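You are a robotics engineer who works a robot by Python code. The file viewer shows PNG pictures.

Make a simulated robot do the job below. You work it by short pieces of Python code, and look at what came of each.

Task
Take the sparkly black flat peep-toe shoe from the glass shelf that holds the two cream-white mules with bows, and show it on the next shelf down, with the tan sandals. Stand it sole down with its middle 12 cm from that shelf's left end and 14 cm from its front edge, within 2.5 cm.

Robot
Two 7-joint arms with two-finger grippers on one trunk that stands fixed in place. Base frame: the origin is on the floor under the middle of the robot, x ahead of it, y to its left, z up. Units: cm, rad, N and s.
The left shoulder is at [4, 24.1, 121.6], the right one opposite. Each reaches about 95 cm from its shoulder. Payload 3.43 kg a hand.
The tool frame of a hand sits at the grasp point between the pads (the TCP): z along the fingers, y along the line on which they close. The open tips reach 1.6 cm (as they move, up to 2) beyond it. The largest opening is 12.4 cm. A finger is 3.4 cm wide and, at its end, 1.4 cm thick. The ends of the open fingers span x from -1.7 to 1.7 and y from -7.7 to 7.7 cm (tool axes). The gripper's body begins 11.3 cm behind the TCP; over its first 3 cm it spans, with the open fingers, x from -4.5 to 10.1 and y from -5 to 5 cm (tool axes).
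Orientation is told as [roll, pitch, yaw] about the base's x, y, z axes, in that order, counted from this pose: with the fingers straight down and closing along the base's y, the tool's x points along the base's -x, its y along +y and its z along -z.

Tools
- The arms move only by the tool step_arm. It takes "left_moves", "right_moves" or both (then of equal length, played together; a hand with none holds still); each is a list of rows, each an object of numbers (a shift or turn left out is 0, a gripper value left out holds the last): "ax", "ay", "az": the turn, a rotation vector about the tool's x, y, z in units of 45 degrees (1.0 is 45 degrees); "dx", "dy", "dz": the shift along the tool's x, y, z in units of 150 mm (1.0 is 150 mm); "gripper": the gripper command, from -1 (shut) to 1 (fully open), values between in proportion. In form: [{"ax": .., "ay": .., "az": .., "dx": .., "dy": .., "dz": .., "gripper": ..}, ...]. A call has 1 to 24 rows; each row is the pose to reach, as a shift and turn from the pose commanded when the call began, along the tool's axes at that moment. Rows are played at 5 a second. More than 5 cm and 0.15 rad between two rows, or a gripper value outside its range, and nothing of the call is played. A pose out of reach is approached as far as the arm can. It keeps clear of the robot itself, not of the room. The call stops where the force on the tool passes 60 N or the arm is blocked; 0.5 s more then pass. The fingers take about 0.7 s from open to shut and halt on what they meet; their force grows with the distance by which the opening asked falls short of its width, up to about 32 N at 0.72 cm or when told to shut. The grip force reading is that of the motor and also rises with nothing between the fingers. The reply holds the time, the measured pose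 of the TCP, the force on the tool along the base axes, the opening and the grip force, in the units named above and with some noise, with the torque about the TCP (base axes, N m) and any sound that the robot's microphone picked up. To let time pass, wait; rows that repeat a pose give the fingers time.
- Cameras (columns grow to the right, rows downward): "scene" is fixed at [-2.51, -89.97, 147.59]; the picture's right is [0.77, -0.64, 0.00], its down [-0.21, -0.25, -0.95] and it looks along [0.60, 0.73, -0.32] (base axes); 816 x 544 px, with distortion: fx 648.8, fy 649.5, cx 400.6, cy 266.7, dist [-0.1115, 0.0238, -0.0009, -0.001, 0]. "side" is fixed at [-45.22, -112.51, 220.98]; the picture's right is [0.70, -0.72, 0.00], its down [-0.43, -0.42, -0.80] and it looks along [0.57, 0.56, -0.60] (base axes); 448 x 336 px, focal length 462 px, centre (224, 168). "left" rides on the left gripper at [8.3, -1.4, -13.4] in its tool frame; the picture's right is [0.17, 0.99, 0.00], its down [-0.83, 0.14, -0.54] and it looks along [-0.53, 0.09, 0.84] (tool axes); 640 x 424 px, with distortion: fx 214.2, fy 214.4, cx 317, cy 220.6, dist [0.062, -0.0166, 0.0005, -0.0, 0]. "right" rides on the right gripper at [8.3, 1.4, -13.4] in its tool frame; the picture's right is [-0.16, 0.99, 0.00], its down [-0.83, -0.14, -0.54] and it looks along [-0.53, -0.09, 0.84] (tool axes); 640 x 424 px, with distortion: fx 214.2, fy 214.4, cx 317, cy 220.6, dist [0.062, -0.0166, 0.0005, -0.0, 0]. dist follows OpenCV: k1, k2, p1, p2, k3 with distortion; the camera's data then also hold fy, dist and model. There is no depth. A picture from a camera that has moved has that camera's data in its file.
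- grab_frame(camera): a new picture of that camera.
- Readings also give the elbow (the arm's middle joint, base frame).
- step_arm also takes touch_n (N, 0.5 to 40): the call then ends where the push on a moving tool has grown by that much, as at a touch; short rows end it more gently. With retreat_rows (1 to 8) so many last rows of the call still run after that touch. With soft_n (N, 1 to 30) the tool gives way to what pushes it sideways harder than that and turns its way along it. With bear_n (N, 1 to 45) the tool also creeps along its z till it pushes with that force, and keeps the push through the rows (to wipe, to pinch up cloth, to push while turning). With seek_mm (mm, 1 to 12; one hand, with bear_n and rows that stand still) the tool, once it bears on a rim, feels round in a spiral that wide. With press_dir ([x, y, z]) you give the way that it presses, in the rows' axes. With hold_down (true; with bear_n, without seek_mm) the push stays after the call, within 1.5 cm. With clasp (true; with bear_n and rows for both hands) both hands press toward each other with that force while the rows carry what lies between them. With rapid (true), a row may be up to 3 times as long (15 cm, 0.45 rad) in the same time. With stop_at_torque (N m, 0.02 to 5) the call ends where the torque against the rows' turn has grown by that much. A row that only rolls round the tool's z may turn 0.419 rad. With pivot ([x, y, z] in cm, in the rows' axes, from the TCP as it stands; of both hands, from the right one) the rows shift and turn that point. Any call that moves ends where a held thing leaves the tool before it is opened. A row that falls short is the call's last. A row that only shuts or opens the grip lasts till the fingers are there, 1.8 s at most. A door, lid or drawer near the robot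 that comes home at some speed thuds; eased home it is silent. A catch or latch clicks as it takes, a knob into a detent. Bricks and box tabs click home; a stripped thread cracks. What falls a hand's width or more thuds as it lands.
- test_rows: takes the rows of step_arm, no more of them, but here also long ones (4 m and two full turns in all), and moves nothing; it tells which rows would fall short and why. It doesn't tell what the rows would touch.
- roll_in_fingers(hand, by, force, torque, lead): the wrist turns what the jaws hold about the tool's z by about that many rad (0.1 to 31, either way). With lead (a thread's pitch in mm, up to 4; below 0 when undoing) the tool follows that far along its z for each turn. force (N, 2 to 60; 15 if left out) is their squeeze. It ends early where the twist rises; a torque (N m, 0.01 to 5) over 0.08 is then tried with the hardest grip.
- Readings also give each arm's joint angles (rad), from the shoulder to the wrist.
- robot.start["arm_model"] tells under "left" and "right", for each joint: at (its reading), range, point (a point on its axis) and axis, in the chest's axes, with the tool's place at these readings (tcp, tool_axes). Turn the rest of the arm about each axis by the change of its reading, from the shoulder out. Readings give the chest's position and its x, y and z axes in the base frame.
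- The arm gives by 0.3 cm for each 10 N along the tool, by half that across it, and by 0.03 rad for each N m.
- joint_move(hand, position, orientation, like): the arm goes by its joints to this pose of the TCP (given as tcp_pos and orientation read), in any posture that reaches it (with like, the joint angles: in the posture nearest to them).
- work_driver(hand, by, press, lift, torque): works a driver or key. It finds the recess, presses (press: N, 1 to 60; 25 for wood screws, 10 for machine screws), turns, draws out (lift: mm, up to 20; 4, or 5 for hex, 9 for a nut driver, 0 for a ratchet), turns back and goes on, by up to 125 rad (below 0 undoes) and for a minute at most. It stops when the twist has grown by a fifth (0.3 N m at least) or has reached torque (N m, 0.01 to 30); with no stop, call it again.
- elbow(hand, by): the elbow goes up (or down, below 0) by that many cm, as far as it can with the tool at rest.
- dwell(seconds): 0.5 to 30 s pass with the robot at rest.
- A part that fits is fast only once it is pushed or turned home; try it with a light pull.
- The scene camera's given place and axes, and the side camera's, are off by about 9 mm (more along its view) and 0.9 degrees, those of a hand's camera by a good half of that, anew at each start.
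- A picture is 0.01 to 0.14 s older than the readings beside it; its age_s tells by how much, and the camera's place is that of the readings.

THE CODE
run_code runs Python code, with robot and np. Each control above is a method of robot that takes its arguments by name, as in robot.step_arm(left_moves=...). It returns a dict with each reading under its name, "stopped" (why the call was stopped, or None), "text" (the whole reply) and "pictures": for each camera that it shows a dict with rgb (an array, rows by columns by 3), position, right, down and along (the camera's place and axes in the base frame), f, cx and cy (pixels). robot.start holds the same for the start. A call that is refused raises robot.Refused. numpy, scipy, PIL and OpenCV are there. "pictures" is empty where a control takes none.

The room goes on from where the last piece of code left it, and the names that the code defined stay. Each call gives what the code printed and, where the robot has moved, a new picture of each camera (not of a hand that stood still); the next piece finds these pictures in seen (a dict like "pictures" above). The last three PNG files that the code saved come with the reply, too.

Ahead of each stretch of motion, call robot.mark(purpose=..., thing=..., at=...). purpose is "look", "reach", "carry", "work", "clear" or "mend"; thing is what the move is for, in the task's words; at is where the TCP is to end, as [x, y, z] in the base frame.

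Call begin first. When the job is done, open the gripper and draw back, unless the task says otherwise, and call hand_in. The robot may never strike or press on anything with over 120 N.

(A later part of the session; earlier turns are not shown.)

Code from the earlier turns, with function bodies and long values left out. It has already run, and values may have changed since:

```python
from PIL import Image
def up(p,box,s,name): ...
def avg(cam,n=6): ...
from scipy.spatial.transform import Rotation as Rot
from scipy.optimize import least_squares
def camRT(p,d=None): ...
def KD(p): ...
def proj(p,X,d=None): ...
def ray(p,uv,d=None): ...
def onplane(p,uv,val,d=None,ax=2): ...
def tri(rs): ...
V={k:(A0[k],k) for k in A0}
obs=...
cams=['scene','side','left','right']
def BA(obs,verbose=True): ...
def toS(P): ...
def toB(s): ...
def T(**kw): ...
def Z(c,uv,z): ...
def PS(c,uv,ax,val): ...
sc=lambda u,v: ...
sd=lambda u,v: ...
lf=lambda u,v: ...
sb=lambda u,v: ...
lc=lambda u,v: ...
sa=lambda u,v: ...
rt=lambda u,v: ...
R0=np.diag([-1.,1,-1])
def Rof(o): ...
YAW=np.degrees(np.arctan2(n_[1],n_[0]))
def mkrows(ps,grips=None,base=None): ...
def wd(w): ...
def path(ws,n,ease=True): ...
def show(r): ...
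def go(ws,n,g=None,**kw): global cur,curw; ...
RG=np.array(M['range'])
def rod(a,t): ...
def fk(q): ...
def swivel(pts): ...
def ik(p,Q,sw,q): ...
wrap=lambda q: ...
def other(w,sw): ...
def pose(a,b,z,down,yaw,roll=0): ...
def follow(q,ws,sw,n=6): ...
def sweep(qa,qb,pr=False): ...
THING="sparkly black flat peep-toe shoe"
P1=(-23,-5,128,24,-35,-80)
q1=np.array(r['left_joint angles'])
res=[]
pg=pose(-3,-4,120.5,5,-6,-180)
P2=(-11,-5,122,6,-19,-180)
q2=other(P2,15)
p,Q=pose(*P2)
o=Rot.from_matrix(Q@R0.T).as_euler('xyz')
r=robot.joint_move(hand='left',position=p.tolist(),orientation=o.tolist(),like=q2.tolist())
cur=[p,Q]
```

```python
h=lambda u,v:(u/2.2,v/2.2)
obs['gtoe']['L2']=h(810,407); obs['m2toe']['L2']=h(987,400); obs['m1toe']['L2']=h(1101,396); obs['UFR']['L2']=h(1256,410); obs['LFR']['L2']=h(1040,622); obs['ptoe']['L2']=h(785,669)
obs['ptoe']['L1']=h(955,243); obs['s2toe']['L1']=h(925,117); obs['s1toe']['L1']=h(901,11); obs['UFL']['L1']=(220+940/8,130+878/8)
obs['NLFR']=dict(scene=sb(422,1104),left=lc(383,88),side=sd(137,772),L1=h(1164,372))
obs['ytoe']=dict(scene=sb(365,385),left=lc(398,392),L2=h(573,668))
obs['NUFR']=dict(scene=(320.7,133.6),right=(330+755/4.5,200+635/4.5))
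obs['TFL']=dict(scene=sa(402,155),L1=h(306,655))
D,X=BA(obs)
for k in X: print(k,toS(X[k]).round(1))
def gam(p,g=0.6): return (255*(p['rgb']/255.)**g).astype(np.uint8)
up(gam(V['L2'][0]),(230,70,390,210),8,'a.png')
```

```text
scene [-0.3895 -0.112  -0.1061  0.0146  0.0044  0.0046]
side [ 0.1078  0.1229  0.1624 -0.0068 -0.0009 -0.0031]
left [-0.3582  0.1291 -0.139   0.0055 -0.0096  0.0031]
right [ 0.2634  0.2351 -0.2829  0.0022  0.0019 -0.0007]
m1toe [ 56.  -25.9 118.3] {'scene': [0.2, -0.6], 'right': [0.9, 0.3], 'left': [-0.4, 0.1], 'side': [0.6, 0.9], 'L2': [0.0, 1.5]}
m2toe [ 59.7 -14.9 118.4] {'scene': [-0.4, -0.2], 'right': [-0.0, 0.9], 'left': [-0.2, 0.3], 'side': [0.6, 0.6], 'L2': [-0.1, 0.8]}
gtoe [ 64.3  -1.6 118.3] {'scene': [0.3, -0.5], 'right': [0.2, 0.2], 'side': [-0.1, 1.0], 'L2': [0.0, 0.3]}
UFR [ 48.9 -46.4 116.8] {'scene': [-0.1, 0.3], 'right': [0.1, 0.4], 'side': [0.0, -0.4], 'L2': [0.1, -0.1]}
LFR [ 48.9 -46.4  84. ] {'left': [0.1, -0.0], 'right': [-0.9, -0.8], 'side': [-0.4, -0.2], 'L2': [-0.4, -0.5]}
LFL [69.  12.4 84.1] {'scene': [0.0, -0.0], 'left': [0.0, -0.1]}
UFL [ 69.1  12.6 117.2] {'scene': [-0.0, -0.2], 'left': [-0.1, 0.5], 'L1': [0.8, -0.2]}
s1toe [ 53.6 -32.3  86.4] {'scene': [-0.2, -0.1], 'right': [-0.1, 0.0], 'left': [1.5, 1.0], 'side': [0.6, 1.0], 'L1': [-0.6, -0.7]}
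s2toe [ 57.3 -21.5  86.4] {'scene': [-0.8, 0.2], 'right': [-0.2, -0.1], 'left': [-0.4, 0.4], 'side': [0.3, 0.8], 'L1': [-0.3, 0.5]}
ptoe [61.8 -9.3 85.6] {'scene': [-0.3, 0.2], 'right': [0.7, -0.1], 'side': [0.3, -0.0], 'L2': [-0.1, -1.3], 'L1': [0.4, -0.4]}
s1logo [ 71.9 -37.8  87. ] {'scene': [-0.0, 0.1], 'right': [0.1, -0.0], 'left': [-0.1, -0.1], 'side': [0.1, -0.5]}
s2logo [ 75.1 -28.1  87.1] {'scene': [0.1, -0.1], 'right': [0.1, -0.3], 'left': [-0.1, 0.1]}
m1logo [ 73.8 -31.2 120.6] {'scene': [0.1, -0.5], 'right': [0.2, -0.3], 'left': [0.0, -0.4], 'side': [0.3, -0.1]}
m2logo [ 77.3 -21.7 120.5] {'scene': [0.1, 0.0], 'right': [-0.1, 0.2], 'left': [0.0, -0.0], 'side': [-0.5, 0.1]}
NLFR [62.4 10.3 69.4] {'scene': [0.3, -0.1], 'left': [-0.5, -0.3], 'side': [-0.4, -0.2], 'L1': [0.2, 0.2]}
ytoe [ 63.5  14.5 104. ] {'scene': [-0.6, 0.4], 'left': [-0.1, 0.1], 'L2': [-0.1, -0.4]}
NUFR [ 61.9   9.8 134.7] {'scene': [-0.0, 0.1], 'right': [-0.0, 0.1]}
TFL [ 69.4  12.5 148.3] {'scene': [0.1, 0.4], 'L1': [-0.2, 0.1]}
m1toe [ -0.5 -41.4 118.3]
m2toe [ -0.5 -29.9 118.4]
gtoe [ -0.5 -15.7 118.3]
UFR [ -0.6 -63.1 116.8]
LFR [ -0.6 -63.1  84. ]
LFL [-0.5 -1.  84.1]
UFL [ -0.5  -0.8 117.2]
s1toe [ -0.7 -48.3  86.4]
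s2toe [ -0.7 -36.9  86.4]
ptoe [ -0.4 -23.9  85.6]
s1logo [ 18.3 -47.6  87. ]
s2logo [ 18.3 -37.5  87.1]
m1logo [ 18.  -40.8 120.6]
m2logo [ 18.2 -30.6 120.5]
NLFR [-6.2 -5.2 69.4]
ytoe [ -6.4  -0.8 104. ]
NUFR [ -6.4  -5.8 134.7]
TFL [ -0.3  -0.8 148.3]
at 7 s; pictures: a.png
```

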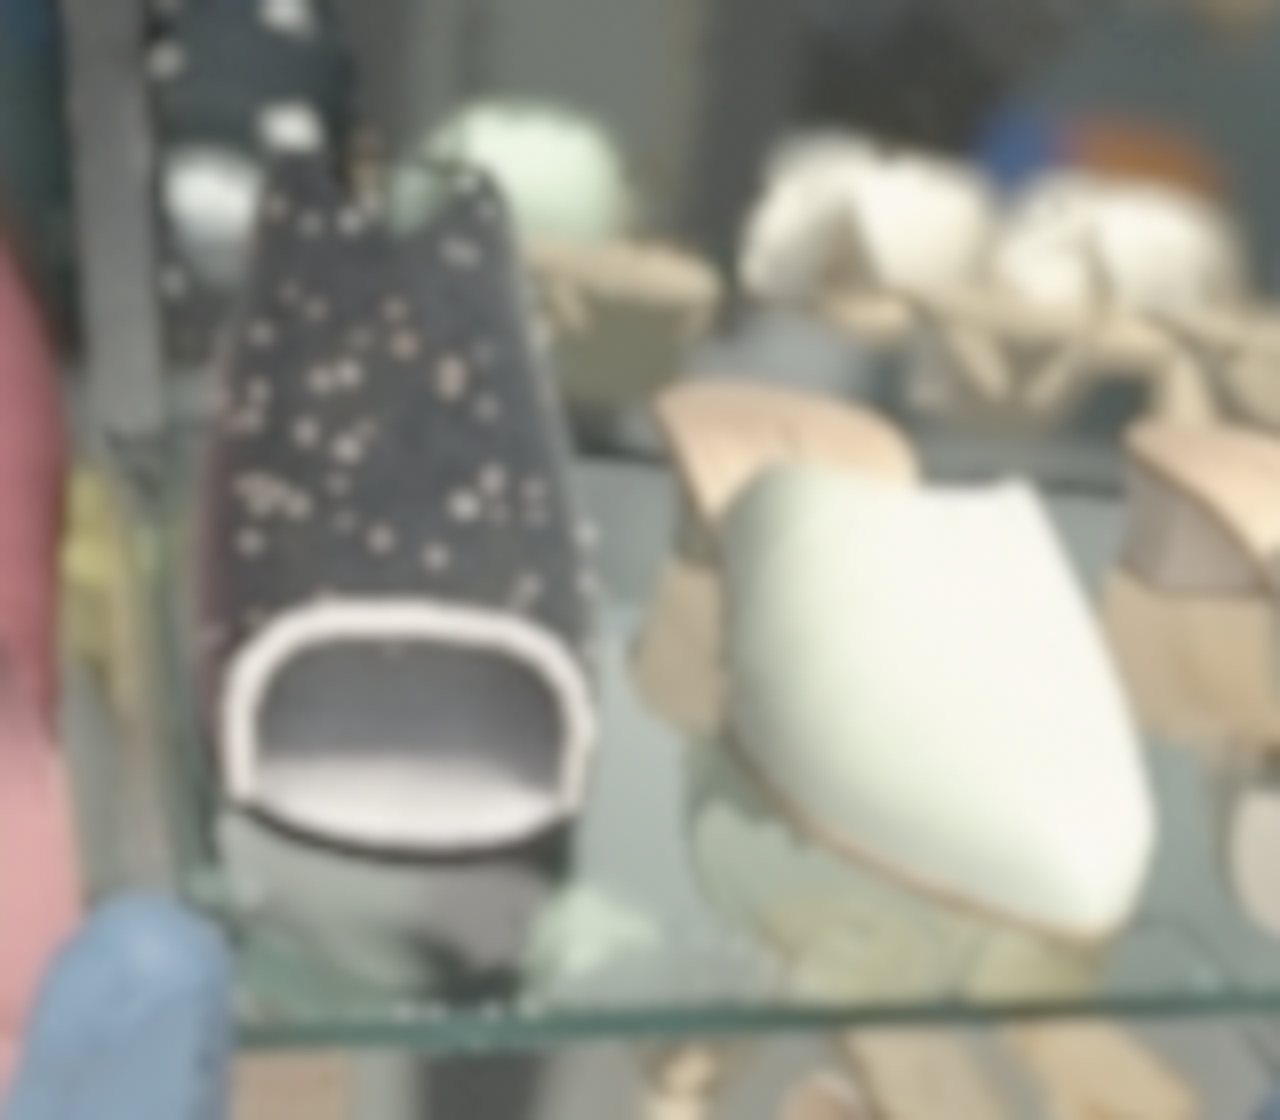

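```python
from PIL import ImageDraw
def overlay(c,box,s,lines,name,g=1):
    im=Image.fromarray(gam(V[c][0],g)).crop(box); im=im.resize((int(im.width*s),int(im.height*s)),Image.BICUBIC); d=ImageDraw.Draw(im)
    for Ln in lines:
        uv=(proj(V[c][0],np.array(Ln),D[V[c][1]])-box[:2])*s
        if len(uv)==1: d.ellipse([uv[0,0]-3,uv[0,1]-3,uv[0,0]+3,uv[0,1]+3],outline=(255,0,0))
        else: d.line([tuple(x) for x in uv],fill=(255,0,0),width=1)
    im.save(name)
def fing(r):
    p=np.array(r['left_tcp_pos']); Q=Rof(r['left_orientation']); g=r['left_finger_gap']/2; L=[]
    for s in (1,-1):
        L.append([p+Q@np.array(v) for v in [(1.7,s*g,1.75),(1.7,s*(g+1.4),1.6),(-1.7,s*(g+1.4),1.6),(-1.7,s*g,1.75),(1.7,s*g,1.75)]])
    L.append([p+Q@np.array([8.3,-1.4,-13.4])]); 
    L.append([p+Q@np.array(v) for v in [(-4.5,0,-14.3),(-4.5,0,-11.3),(10.1,0,-11.3),(10.1,0,-14.3)]])
    return L
r2=r
overlay('S2',(180,130,330,235),9,fing(r2),'a.png')
overlay('L2',(130,160,510,424),3.7,fing(r2),'b.png')
```

```text
at 7 s; pictures: a.png, b.png
```

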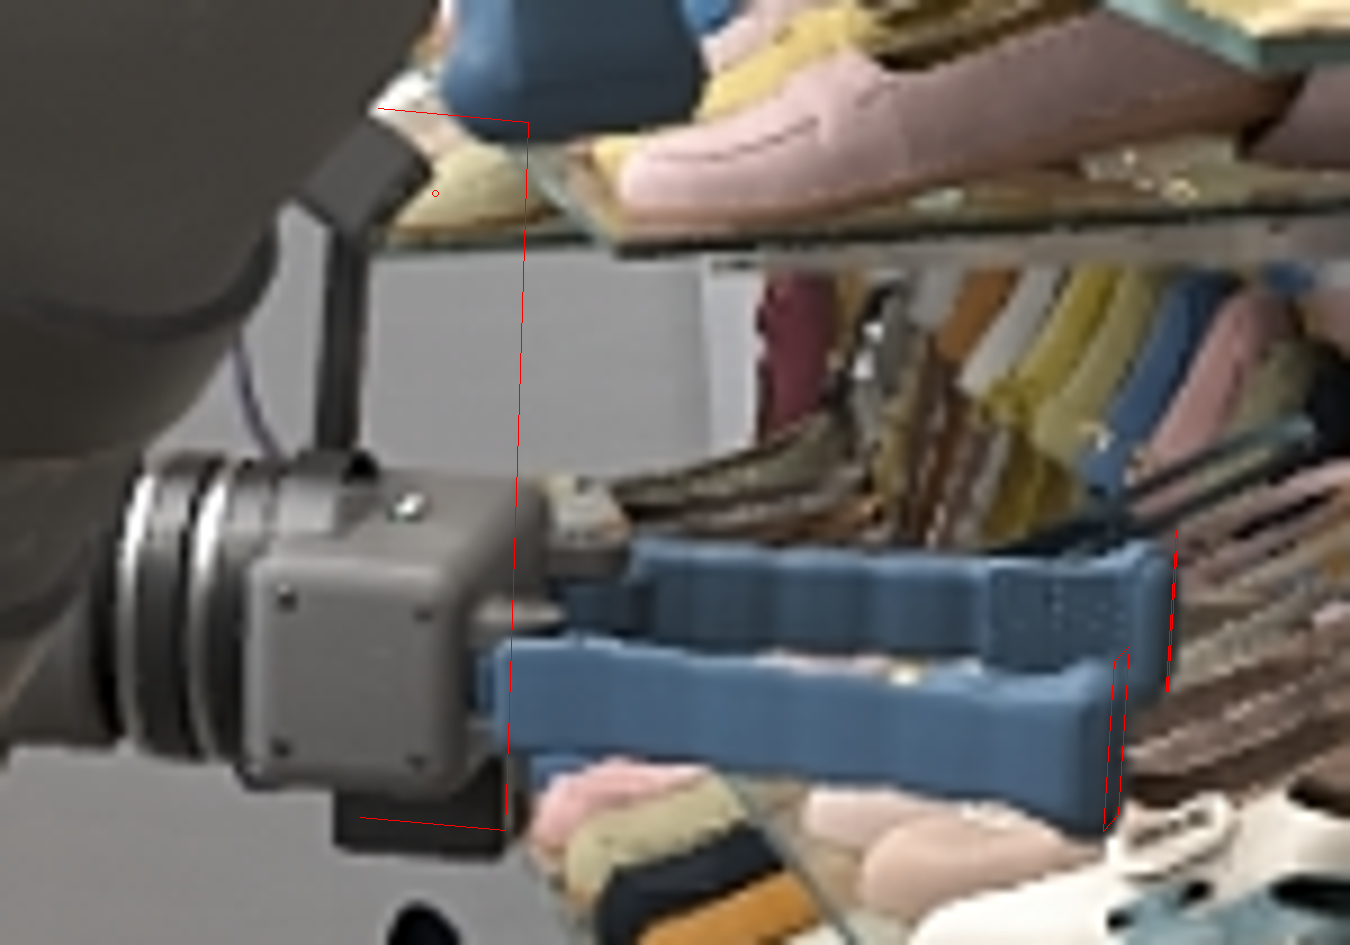

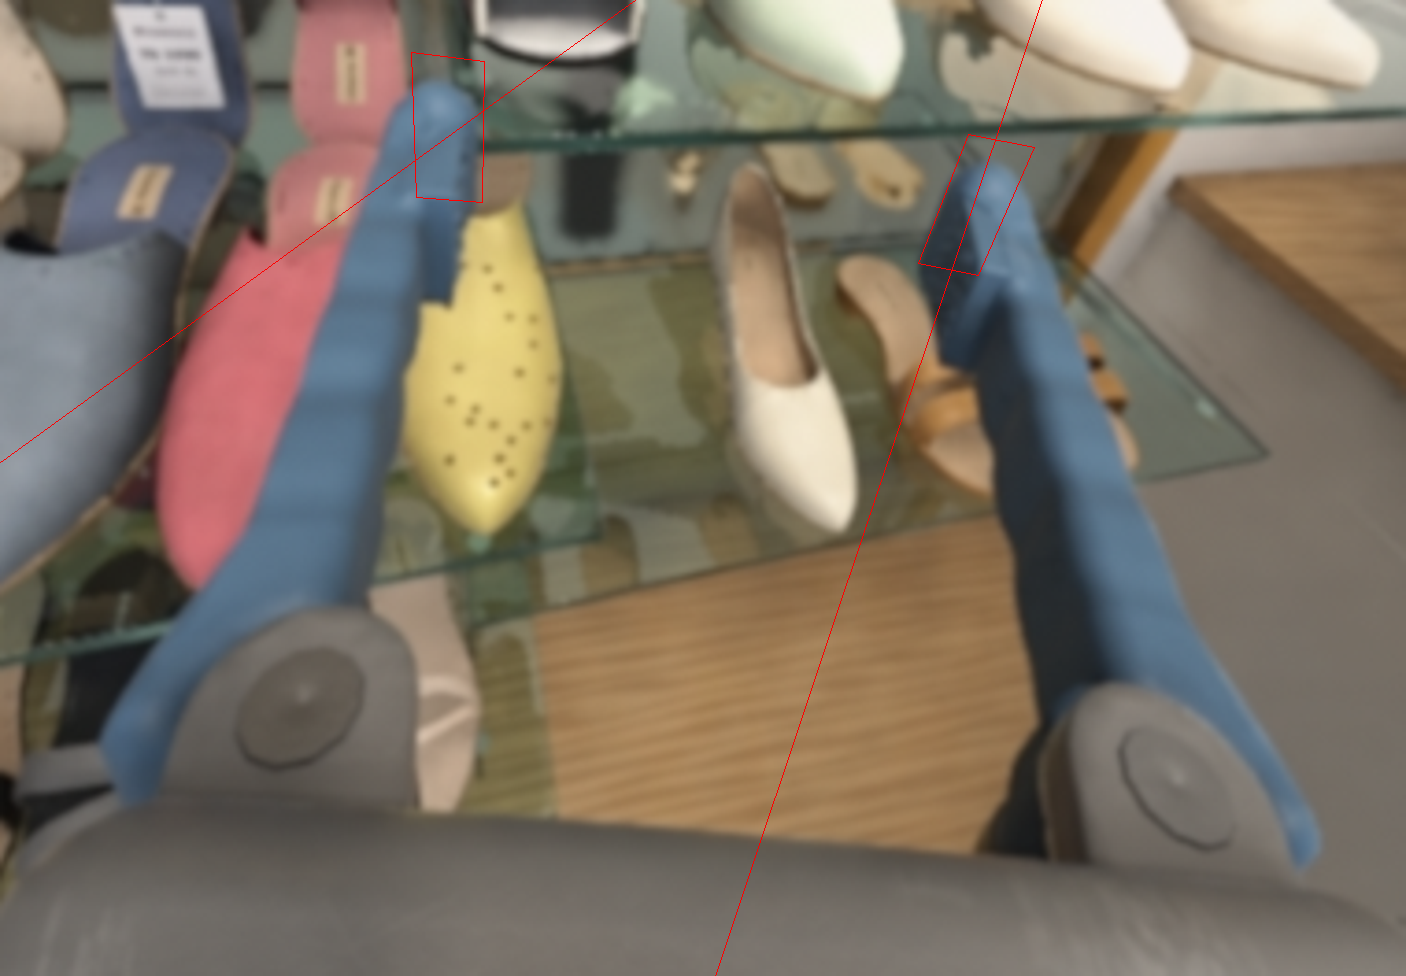

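```python
O=(X['UFL']+X['LFL'])/2; O[2]=0
e=(X['UFL']-X['UFR']+X['LFL']-X['LFR']); e[2]=0; e/=np.linalg.norm(e); n_=np.array([e[1],-e[0],0]); RS=np.array([n_,e,[0,0,1]]).T
Y2=np.degrees(np.arctan2(n_[1],n_[0])); curw=tuple(toS(cur[0]))+(6,-19+YAW-Y2,-180); YAW=Y2; print(O,YAW,curw)
l2=lambda u,v:(230+u/8,70+v/8); l1=lambda u,v:(220+u/8,130+v/8)
print('arch R',T(scene=sc(413,549),L2=l2(568,808),L1=l1(772,645)))
print('arch L',T(scene=sc(352,502),L2=l2(240,800),L1=l1(805,855)))
print('arch top',T(scene=sc(375,400),L2=l2(405,617),L1=l1(678,765)))
print('toe',T(scene=sc(289,520),L2=l2(420,848),L1=l1(822,790)))
print('notch',T(scene=sc(790,208),L2=l2(385,225)))
print('ear R',T(scene=sc(865,205),L2=l2(485,172)))
print('ear L',T(scene=sc(815,188),L2=l2(280,165)))
print('heel',T(scene=sc(1215,400),side=sd(466,243)))
print('green heel',T(scene=sc(1338,482),side=sd(505,303)))
for a in (8,10,12):
    print(a,'L',PS('L2',l2(200,610),0,a),PS('L2',l2(208,720),0,a),PS('L2',l2(212,420),0,a),'R',PS('L2',l2(598,600),0,a),PS('L2',l2(597,680),0,a),PS('L1',l1(700,622),0,a),PS('L1',l1(590,640),0,a),'green',PS('L2',l2(726,690),0,a),PS('L1',l1(700,505),0,a))
print('NU',PS('scene',(320.7,138),1,-4.9),PS('scene',(335,138.8),1,-3),PS('scene',(400,138.8),1,-3))
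print('NM',T(scene=sb(388,460),left=lc(333,345),L2=(130+603/3.7,160+536/3.7)))
print('red toe',T(scene=sc(1065,152),L2=h(462,167),L1=h(620,572)))
print('edge',Z('L2',l2(400,1020),117.1),Z('L2',l2(1200,1000),117.1))
```

```text
[69.06445942 12.49041485  0.        ] -18.86780241184941 (np.float64(-10.476728343528276), np.float64(-4.095160804534456), np.float64(122.0), 6, np.float64(-18.892391147852223), -180)
arch R (array([  4.9,  -6.5, 118.2]), {'scene': [-0.4, 0.7], 'L2': [-0.3, -1.9], 'L1': [0.4, -0.3]})
arch L (array([  5.3,  -1. , 118.3]), {'scene': [-0.3, -0.1], 'L2': [-0.6, -3.1], 'L1': [1.7, -0.8]})
arch top (array([  5. ,  -3.8, 121.4]), {'scene': [0.0, 0.3], 'L2': [1.6, -1.7], 'L1': [1.0, 0.8]})
toe (array([  2.9,  -3.1, 118.5]), {'scene': [-0.8, -0.1], 'L2': [-4.0, -1.8], 'L1': [0.2, -2.8]})
notch (array([ 15.3,  -4.8, 125.1]), {'scene': [-0.4, 2.5], 'L2': [-0.3, -3.9]})
ear R (array([ 16.4,  -7. , 125.7]), {'scene': [-0.2, 1.2], 'L2': [-0.1, -1.7]})
ear L (array([ 16.8,  -3.1, 125.4]), {'scene': [-0.2, 1.5], 'L2': [-0.3, -2.4]})
heel (array([ 26.3,  -7. , 120.4]), {'scene': [0.5, -0.1], 'side': [-0.2, 0.0]})
green heel (array([ 23.8, -17.5, 120.8]), {'scene': [0.3, -0.0], 'side': [-0.2, 0.0]})
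8 L [  8.   -0.7 119.9] [  8.   -0.8 118. ] [  8.  -1. 123.] R [  8.   -7.7 120.5] [  8.   -7.8 119. ] [  8.   -7.7 119.1] [  8.   -7.9 122.3] green [  8.  -10.4 118.9] [  8.  -10.9 118.3]
10 L [ 10.   -0.9 119.2] [ 10.   -0.9 117.1] [ 10.   -1.2 122.4] R [ 10.   -8.3 119.7] [ 10.   -8.4 118.1] [ 10.   -7.9 118.5] [ 10.   -8.  121.8] green [ 10.  -11.2 118. ] [ 10.  -11.2 117.6]
12 L [ 12.   -1.  118.4] [ 12.   -1.1 116.2] [ 12.   -1.3 121.8] R [ 12.   -8.9 119. ] [ 12.   -9.1 117.3] [ 12.   -8.  117.8] [ 12.   -8.2 121.3] green [ 12.  -12.  117.1] [ 12.  -11.5 116.9]
NU [ -5.9  -4.9 133.9] [ -2.7  -3.  133.4] [ 10.1  -3.  132.8]
NM (array([ -6. ,  -4.3, 102.2]), {'scene': [-0.2, -0.5], 'left': [-0.6, -0.7], 'L2': [-1.4, -0.4]})
red toe (array([ 27.6,   4.6, 124.5]), {'scene': [0.0, 1.0], 'L2': [1.6, -1.3], 'L1': [0.3, 1.1]})
edge [ -0.3  -2.8 117.1] [ -0.6 -16.8 117.1]
at 7 s; pictures: none, as the robot has not moved
```

```python
obs['aR']=dict(scene=sc(413,549),L2=l2(568,808),L1=l1(772,645))
obs['aL']=dict(scene=sc(352,502),L2=l2(240,797),L1=l1(810,850))
obs['aT']=dict(scene=sc(375,400),L2=l2(415,617),L1=l1(680,765),left=lc(188,797))
p2=np.array(r2['left_tcp_pos']); Q2=Rof(r2['left_orientation'])
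anch=[('S2',p2+Q2@np.array([0,5.8,1.7]),(180+1110/9,130+748/9)),('S2',p2+Q2@np.array([0,-5.8,1.7]),(180+1174/9,130+617/9))]
def BA(obs,anch):
    names=list(obs); X0=np.array([tri([ray(V[c][0],uv) for c,uv in obs[n].items()]) for n in names])
    sg={'scene':(0.6,0.009),'side':(0.6,0.009),'left':(0.3,0.005),'right':(0.3,0.005)}
    def f(x):
        D={c:x[6*i:6*i+6] for i,c in enumerate(cams)}; X=dict(zip(names,x[24:].reshape(-1,3))); r=[]
        for c in cams: r+=list(D[c][:3]/sg[c][0])+list(D[c][3:]/sg[c][1])
        for n in names:
            for c,uv in obs[n].items():
                s=0.7
                if 'toe' in n: s=np.hypot(0.7,0.35*V[c][0]['f']/np.linalg.norm(X[n]-V[c][0]['position']))
                r+=list((proj(V[c][0],X[n],D[V[c][1]])[0]-uv)/s)
        for c,P,uv in anch: r+=list((proj(V[c][0],P,D[V[c][1]])[0]-uv)/0.7)
        r+=[(X['UFL'][2]-X['UFR'][2])/0.1,(X['LFL'][2]-X['LFR'][2])/0.15]+list((X['UFL']-X['LFL'])[:2]/0.3)
        return np.array(r)
    s=least_squares(f,np.r_[np.zeros(24),X0.ravel()],loss='soft_l1')
    return {c:s.x[6*i:6*i+6] for i,c in enumerate(cams)},dict(zip(names,s.x[24:].reshape(-1,3)))
D,X=BA(obs,anch)
for c in cams: print(c,D[c].round(4))
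for n in X: print(n,toS(X[n]).round(1),{c:(proj(V[c][0],X[n],D[V[c][1]])[0]-uv).round(1).tolist() for c,uv in obs[n].items()})
print('toe',T(scene=sc(289,520),L2=l2(400,848),L1=l1(822,770)))
print('notch',T(scene=sc(780,215),L2=l2(385,225)))
print('ear R',T(scene=sc(865,205),L2=l2(485,172)));print('ear L',T(scene=sc(815,188),L2=l2(280,165)))
print('heel',T(scene=sc(1215,400),side=sd(466,243)),'heel mid',Z('scene',sc(1100,400),120.3))
print('NU',PS('scene',(320.7,138),1,-4.9),PS('scene',(335,138.8),1,-3))
for a in (8,10): print(a,'L',PS('L2',l2(200,610),0,a),'R',PS('L2',l2(598,640),0,a),PS('L1',l1(700,622),0,a),'green',PS('L2',l2(726,690),0,a),PS('L1',l1(700,505),0,a))
W2=[(-1,-3.3,120.4,5,-6,-180),(10,-4.4,119.9,5,-6,-180),(10,-4.4,121.2,0,-6,-180),(-7,-2.7,121.2,0,-6,-180),(-13,-3,121.2,0,-13,-180),(-18.5,-5,120,0,-20,-180),(-19,-6.5,112,0,-20,-180),(-19,-9,103,0,-12,-180),(-17,-11,94,0,-3,-180),(-12,-12,90,2,0,-180),(10,-12,89,3,0,-180),(10,-12,86.5,5,0,-180),(-10,-12,92,5,0,-180)]
print([round(float(wd(w)),1) for w in W2])
print(robot.test_rows(left_moves=mkrows([pose(*w) for w in W2]))['text'])
```

```text
scene [-0.3507 -0.4955 -0.1652  0.0113  0.004   0.0065]
side [ 0.1494  0.0318  0.0735 -0.0075 -0.0014 -0.0025]
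left [-0.2486 -0.125  -0.3521  0.0034 -0.0103  0.0038]
right [ 0.16    0.2341 -0.4466  0.0033  0.0018 -0.0005]
m1toe [ -0.  -40.6 118.4] {'scene': [-0.4, -0.6], 'right': [1.1, 0.3], 'left': [-0.5, 0.8], 'side': [0.5, 0.7], 'L2': [0.1, 2.3]}
m2toe [ -0.1 -29.1 118.5] {'scene': [-1.1, -0.3], 'right': [0.2, 0.8], 'left': [-0.3, 0.7], 'side': [0.4, 0.5], 'L2': [0.0, 2.0]}
gtoe [  0.  -14.9 118.4] {'scene': [0.2, -1.0], 'right': [0.3, 0.5], 'side': [0.0, 0.7], 'L2': [0.2, 1.2]}
UFR [ -0.1 -62.3 117. ] {'scene': [-0.1, 0.2], 'right': [-0.0, 0.9], 'side': [0.1, -0.7], 'L2': [0.3, -0.0]}
LFR [ -0.1 -62.3  84. ] {'left': [0.0, 0.2], 'right': [-0.8, -0.8], 'side': [-0.4, -0.1], 'L2': [-0.4, -0.2]}
LFL [-0.1 -0.  84. ] {'scene': [0.1, -0.1], 'left': [0.1, -0.0]}
UFL [  0.    0.  117.1] {'scene': [-0.0, 0.3], 'left': [-0.4, 0.2], 'L1': [0.8, 0.1]}
s1toe [ -0.3 -47.5  86.5] {'scene': [-0.8, 0.1], 'right': [0.1, -0.1], 'left': [1.4, 1.1], 'side': [0.4, 0.9], 'L1': [-1.0, -0.9]}
s2toe [ -0.4 -36.1  86.4] {'scene': [-1.6, 0.3], 'right': [0.1, -0.3], 'left': [-0.4, 0.4], 'side': [-0.0, 0.8], 'L1': [-0.4, 0.4]}
ptoe [  0.  -23.1  85.6] {'scene': [-0.4, 0.4], 'right': [0.7, -0.2], 'side': [0.3, 0.0], 'L2': [0.0, -0.7], 'L1': [0.0, -0.2]}
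s1logo [ 18.8 -46.8  87. ] {'scene': [-0.1, 0.2], 'right': [0.1, -0.0], 'left': [-0.1, -0.0], 'side': [0.2, -0.5]}
s2logo [ 18.7 -36.6  87.1] {'scene': [0.1, -0.1], 'right': [0.2, -0.4], 'left': [-0.1, 0.1]}
m1logo [ 18.5 -40.  120.6] {'scene': [0.1, -0.4], 'right': [0.1, -0.3], 'left': [0.0, -0.3], 'side': [0.3, -0.1]}
m2logo [ 18.7 -29.8 120.5] {'scene': [0.1, -0.0], 'right': [-0.1, 0.2], 'left': [0.1, -0.0], 'side': [-0.4, 0.1]}
NLFR [-5.8 -4.3 69.3] {'scene': [0.2, -0.0], 'left': [-0.6, -0.5], 'side': [-0.5, -0.1], 'L1': [0.0, 0.3]}
ytoe [ -5.8   0.1 104. ] {'scene': [-0.3, 0.3], 'left': [-0.3, 0.5], 'L2': [-0.1, 0.3]}
NUFR [ -5.8  -4.8 134.7] {'scene': [-0.1, 0.1], 'right': [-0.0, 0.1]}
TFL [  0.3  -0.  148.3] {'scene': [-0.0, -0.0], 'L1': [0.0, -0.0]}
aR [  4.9  -6.6 118.2] {'scene': [-0.2, 0.7], 'L2': [-0.1, -0.3], 'L1': [-0.2, -0.0]}
aL [  5.3  -1.1 118.2] {'scene': [-0.1, 0.1], 'L2': [0.1, -0.5], 'L1': [0.7, -0.0]}
aT [  5.   -3.8 121.5] {'scene': [0.0, -0.2], 'L2': [0.0, -0.1], 'L1': [0.1, 1.6], 'left': [-0.9, -1.2]}
toe (array([  2.9,  -3.2, 118.5]), {'scene': [-0.1, 0.2], 'L2': [-0.7, 0.1], 'L1': [-0.4, -0.3]})
notch (array([ 15.1,  -4.9, 125.1]), {'scene': [-0.2, 1.2], 'L2': [-0.2, -1.9]})
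ear R (array([ 16.4,  -7. , 125.8]), {'scene': [-0.1, 0.4], 'L2': [-0.0, -0.6]})
ear L (array([ 16.8,  -3.2, 125.5]), {'scene': [-0.1, 0.8], 'L2': [-0.1, -1.2]})
heel (array([ 26.3,  -7. , 120.3]), {'scene': [0.5, -0.1], 'side': [-0.2, 0.0]}) heel mid [ 23.5  -5.8 120.3]
NU [ -5.9  -4.9 134. ] [ -2.7  -3.  133.4]
8 L [  8.   -0.7 120.2] R [  8.   -7.8 120. ] [  8.   -7.9 119. ] green [  8.  -10.5 119.1] [  8.  -11.1 118.2]
10 L [ 10.   -0.9 119.4] R [ 10.   -8.4 119.2] [ 10.   -8.  118.4] green [ 10.  -11.3 118.3] [ 10.  -11.4 117.5]
[41.1, 51.7, 51.6, 35.4, 31.1, 27.4, 27.9, 29.7, 36.5, 42.2, 59.8, 60.7, 41.4]
left hand would fall short: row 6, 7 (row 6: joint 4 at its end (1 is at the shoulder); short by 0.7 cm and 0.017 rad; another posture of the arm reaches the last pose)
at 7 s; pictures: scene, side
```

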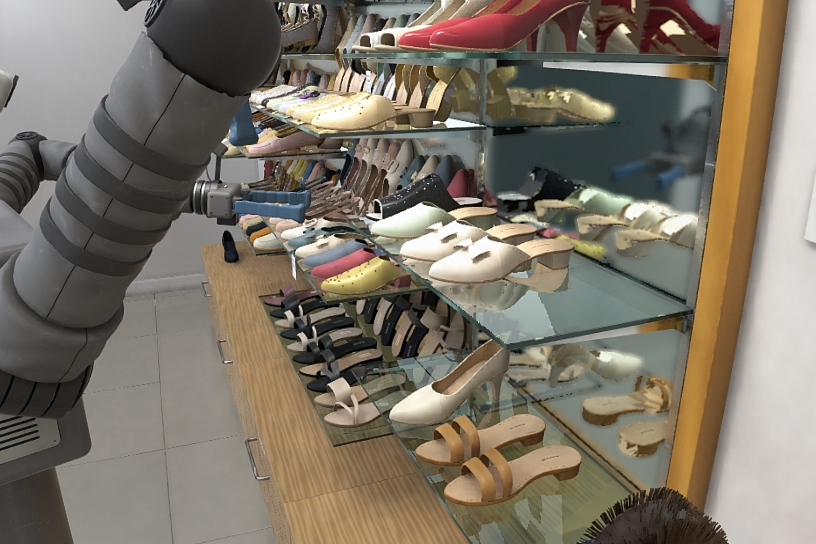

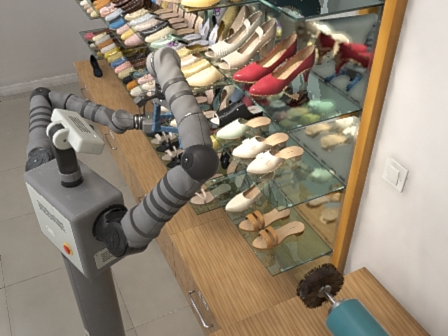

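```python
G=(10.2,-4.4,119.85,4,-6.2,-180)
ws=[(-1.5,-3.2,120.4,4,-7.5,-180),(4,-3.72,120.05,4,-6.2,-180),G]
pw=path([curw]+ws,14)
for w in pw:
    p,Q=pose(*w); print(w.round(1),'cam top',toS(p+Q@np.array([10.1,-1.4,-14.3])).round(1),'body low',toS(p+Q@np.array([-4.5,0,-11.3])).round(1))
robot.mark(purpose="reach",thing=THING,at=pose(*G)[0].round(1).tolist())
r=go(ws,14,g=0.52); r3=r
V['L3']=(avg('left'),'left'); V['S3']=(avg('scene'),'scene')
up(gam(V['L3'][0],0.75),(130,60,510,424),3,'a.png')
up(V['S3'][0],(260,100,520,280),5.4,'b.png')
```

```text
[ -10.    -4.   121.9    5.8  -17.9 -180. ] cam top [-22.2   1.4 133.4] body low [-21.1  -0.4 118.5]
[  -9.1   -3.8  121.6    5.4  -16.  -180. ] cam top [-21.4   1.2 133. ] body low [-20.3  -0.5 118.2]
[  -7.6   -3.5  121.3    4.9  -13.5 -180. ] cam top [-20.3   0.9 132.6] body low [-18.9  -0.8 117.8]
[  -6.    -3.4  121.     4.5  -11.3 -180. ] cam top [-19.    0.6 132.2] body low [-17.4  -1.1 117.4]
[  -4.4   -3.3  120.7    4.2   -9.5 -180. ] cam top [-17.5   0.3 131.9] body low [-15.9  -1.3 117.1]
[  -2.8   -3.2  120.5    4.    -8.1 -180. ] cam top [-16.    0.1 131.6] body low [-14.2  -1.6 116.8]
[  -1.    -3.2  120.4    4.    -7.3 -180. ] cam top [-14.3  -0.1 131.4] body low [-12.5  -1.7 116.7]
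[   0.8   -3.3  120.2    4.    -6.7 -180. ] cam top [-12.5  -0.4 131.3] body low [-10.7  -2.  116.5]
[   2.7   -3.6  120.1    4.    -6.3 -180. ] cam top [-10.6  -0.7 131.2] body low [ -8.8  -2.3 116.4]
[   4.6   -3.8  120.     4.    -6.2 -180. ] cam top [ -8.8  -0.9 131.1] body low [ -6.9  -2.5 116.3]
[   6.4   -4.   120.     4.    -6.2 -180. ] cam top [ -6.9  -1.1 131. ] body low [ -5.1  -2.7 116.3]
[   8.3   -4.2  119.9    4.    -6.2 -180. ] cam top [ -5.   -1.3 131. ] body low [ -3.2  -2.9 116.2]
[   9.6   -4.3  119.9    4.    -6.2 -180. ] cam top [ -3.8  -1.5 130.9] body low [ -1.9  -3.1 116.2]
[  10.2   -4.4  119.8    4.    -6.2 -180. ] cam top [ -3.1  -1.5 130.9] body low [ -1.3  -3.1 116.1]
clock: 10.2
left_tcp_pos: [77.3, 4.93, 119.79]
left_orientation: [0.018, 1.501, 2.719]
left_wrist_force: [-0.5, -0.3, -0.1]
left_torque: [-0.01, 0.01, 0.0]
left_finger_gap: 9.38
left_grasp_force: 0.1
left_joint angles: [1.864, 0.562, -1.986, 1.658, 0.131, -0.693, -1.011]
left_elbow: [35.39, 41.42, 129.78]
right_tcp_pos: [30.95, -14.14, 140.46]
right_orientation: [0.002, -0.002, 0.0]
right_wrist_force: [-0.7, 0.0, 0.3]
right_torque: [0.02, 0.0, 0.03]
right_finger_gap: 12.4
right_grasp_force: 0.1
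right_joint angles: [2.683, 0.581, -1.707, 1.655, -1.578, 2.525, -2.937]
right_elbow: [18.85, -41.63, 150.31]
left joints allow a turn about the tool's z of: [2.793, -5.585]
chest position: [-0.01, -0.06, 121.54]
chest axes: [[1.0, 0.0, 0.0], [0.0, 1.0, 0.0], [0.0, 0.0, 1.0]]
TCP shelf [ 10.24  -4.49 119.79]
at 10 s; pictures: scene, left, side, a.png, b.png
```

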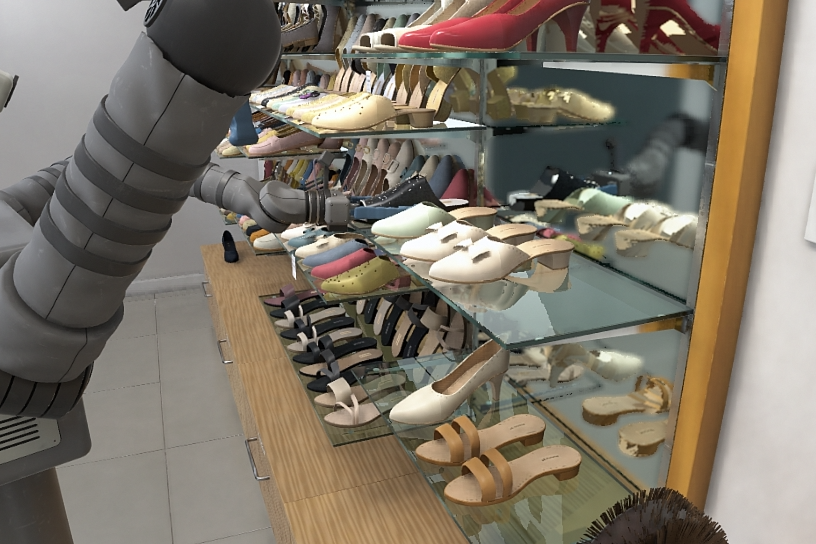

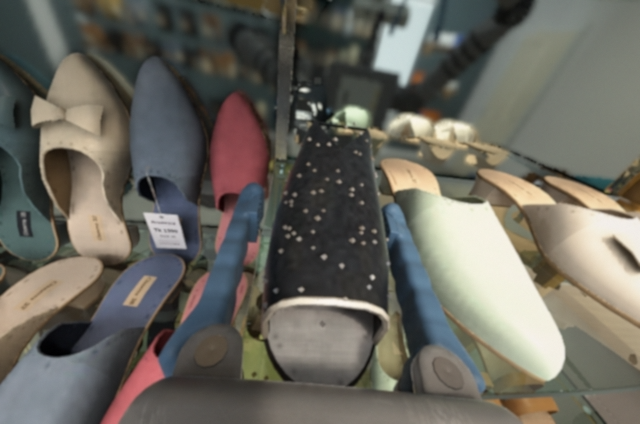

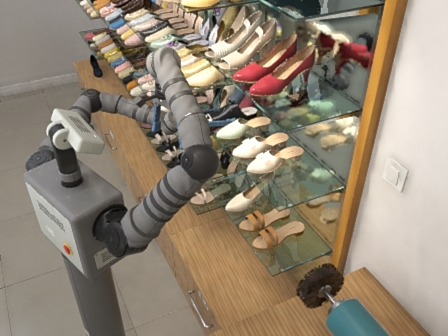

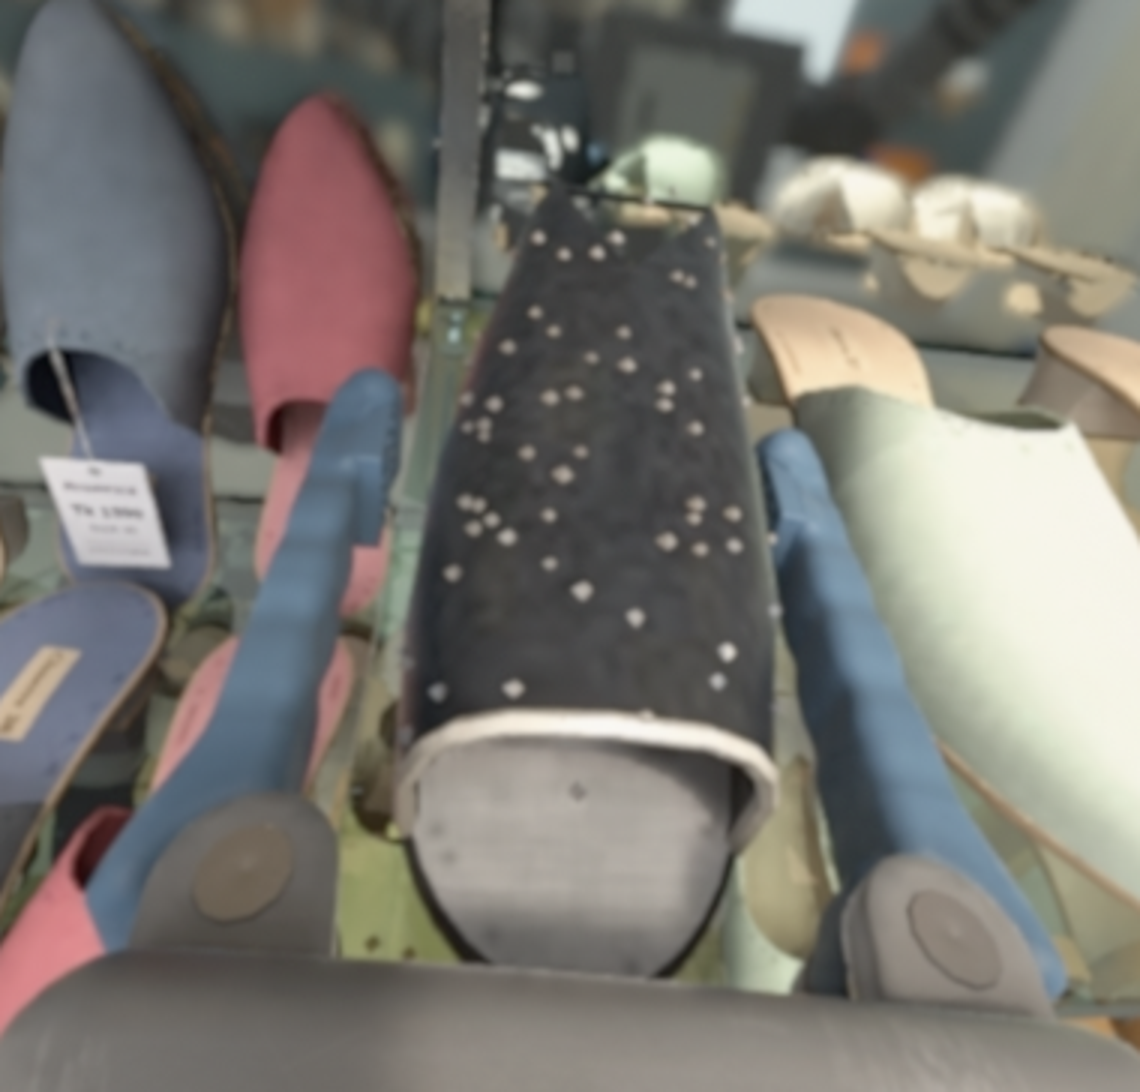

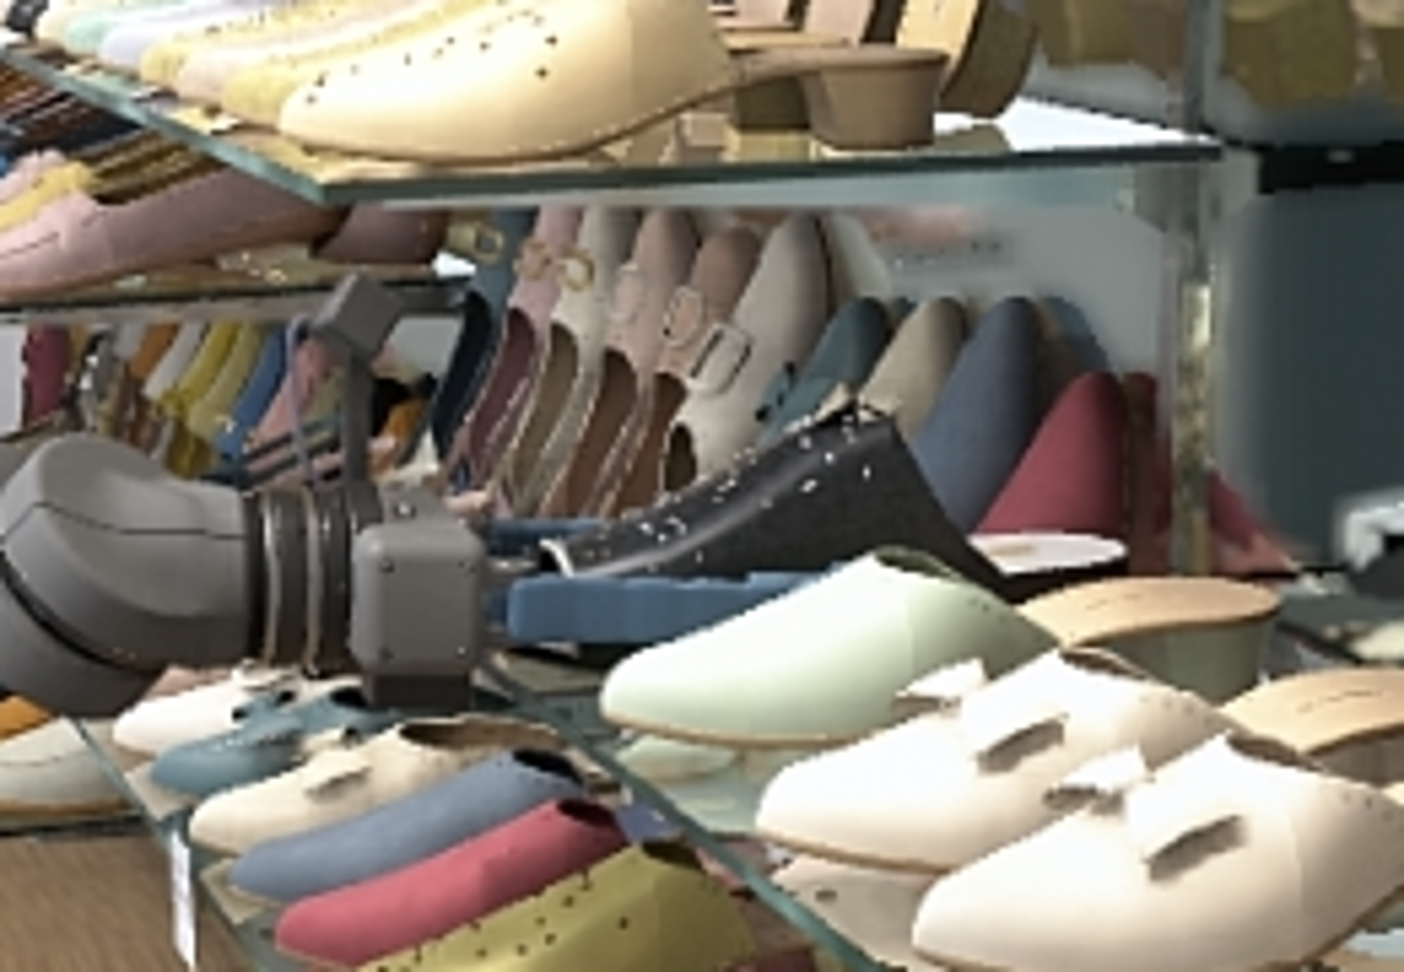

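```python
r=robot.step_arm(left_moves=[{'gripper':0.2},{'gripper':-1}]); show(r); r4=r
V['L4']=(avg('left'),'left'); V['S4']=(avg('scene'),'scene')
up(gam(V['L4'][0],0.75),(130,60,510,424),3,'a.png')
up(V['S4'][0],(260,100,520,280),5.4,'b.png')
```

```text
clock: 11.8
left_tcp_pos: [77.28, 4.9, 119.8]
left_orientation: [0.029, 1.501, 2.73]
left_wrist_force: [-0.1, 0.2, 1.8]
left_mean force: [-0.05, -0.29, 0.97]
left_torque: [0.07, 0.08, 0.02]
left_finger_gap: 7.34
left_grasp_force: 32.2
left_joint angles: [1.864, 0.562, -1.986, 1.658, 0.131, -0.695, -1.011]
left_elbow: [35.39, 41.42, 129.78]
right_tcp_pos: [30.94, -14.14, 140.47]
right_orientation: [0.002, -0.002, -0.002]
right_wrist_force: [-0.2, -0.2, -0.5]
right_mean force: [-0.02, -0.11, 0.0]
right_torque: [0.02, 0.0, 0.01]
right_finger_gap: 12.4
right_grasp_force: 0.0
right_joint angles: [2.683, 0.581, -1.707, 1.655, -1.578, 2.525, -2.937]
right_elbow: [18.65, -41.68, 150.19]
left joints allow a turn about the tool's z of: [2.793, -5.585]
chest position: [-0.02, -0.06, 121.54]
chest axes: [[1.0, 0.0, 0.0001], [0.0, 1.0, 0.0], [-0.0001, 0.0, 1.0]]
TCP shelf [ 10.23  -4.53 119.8 ]
at 12 s; pictures: scene, left, side, a.png, b.png
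```

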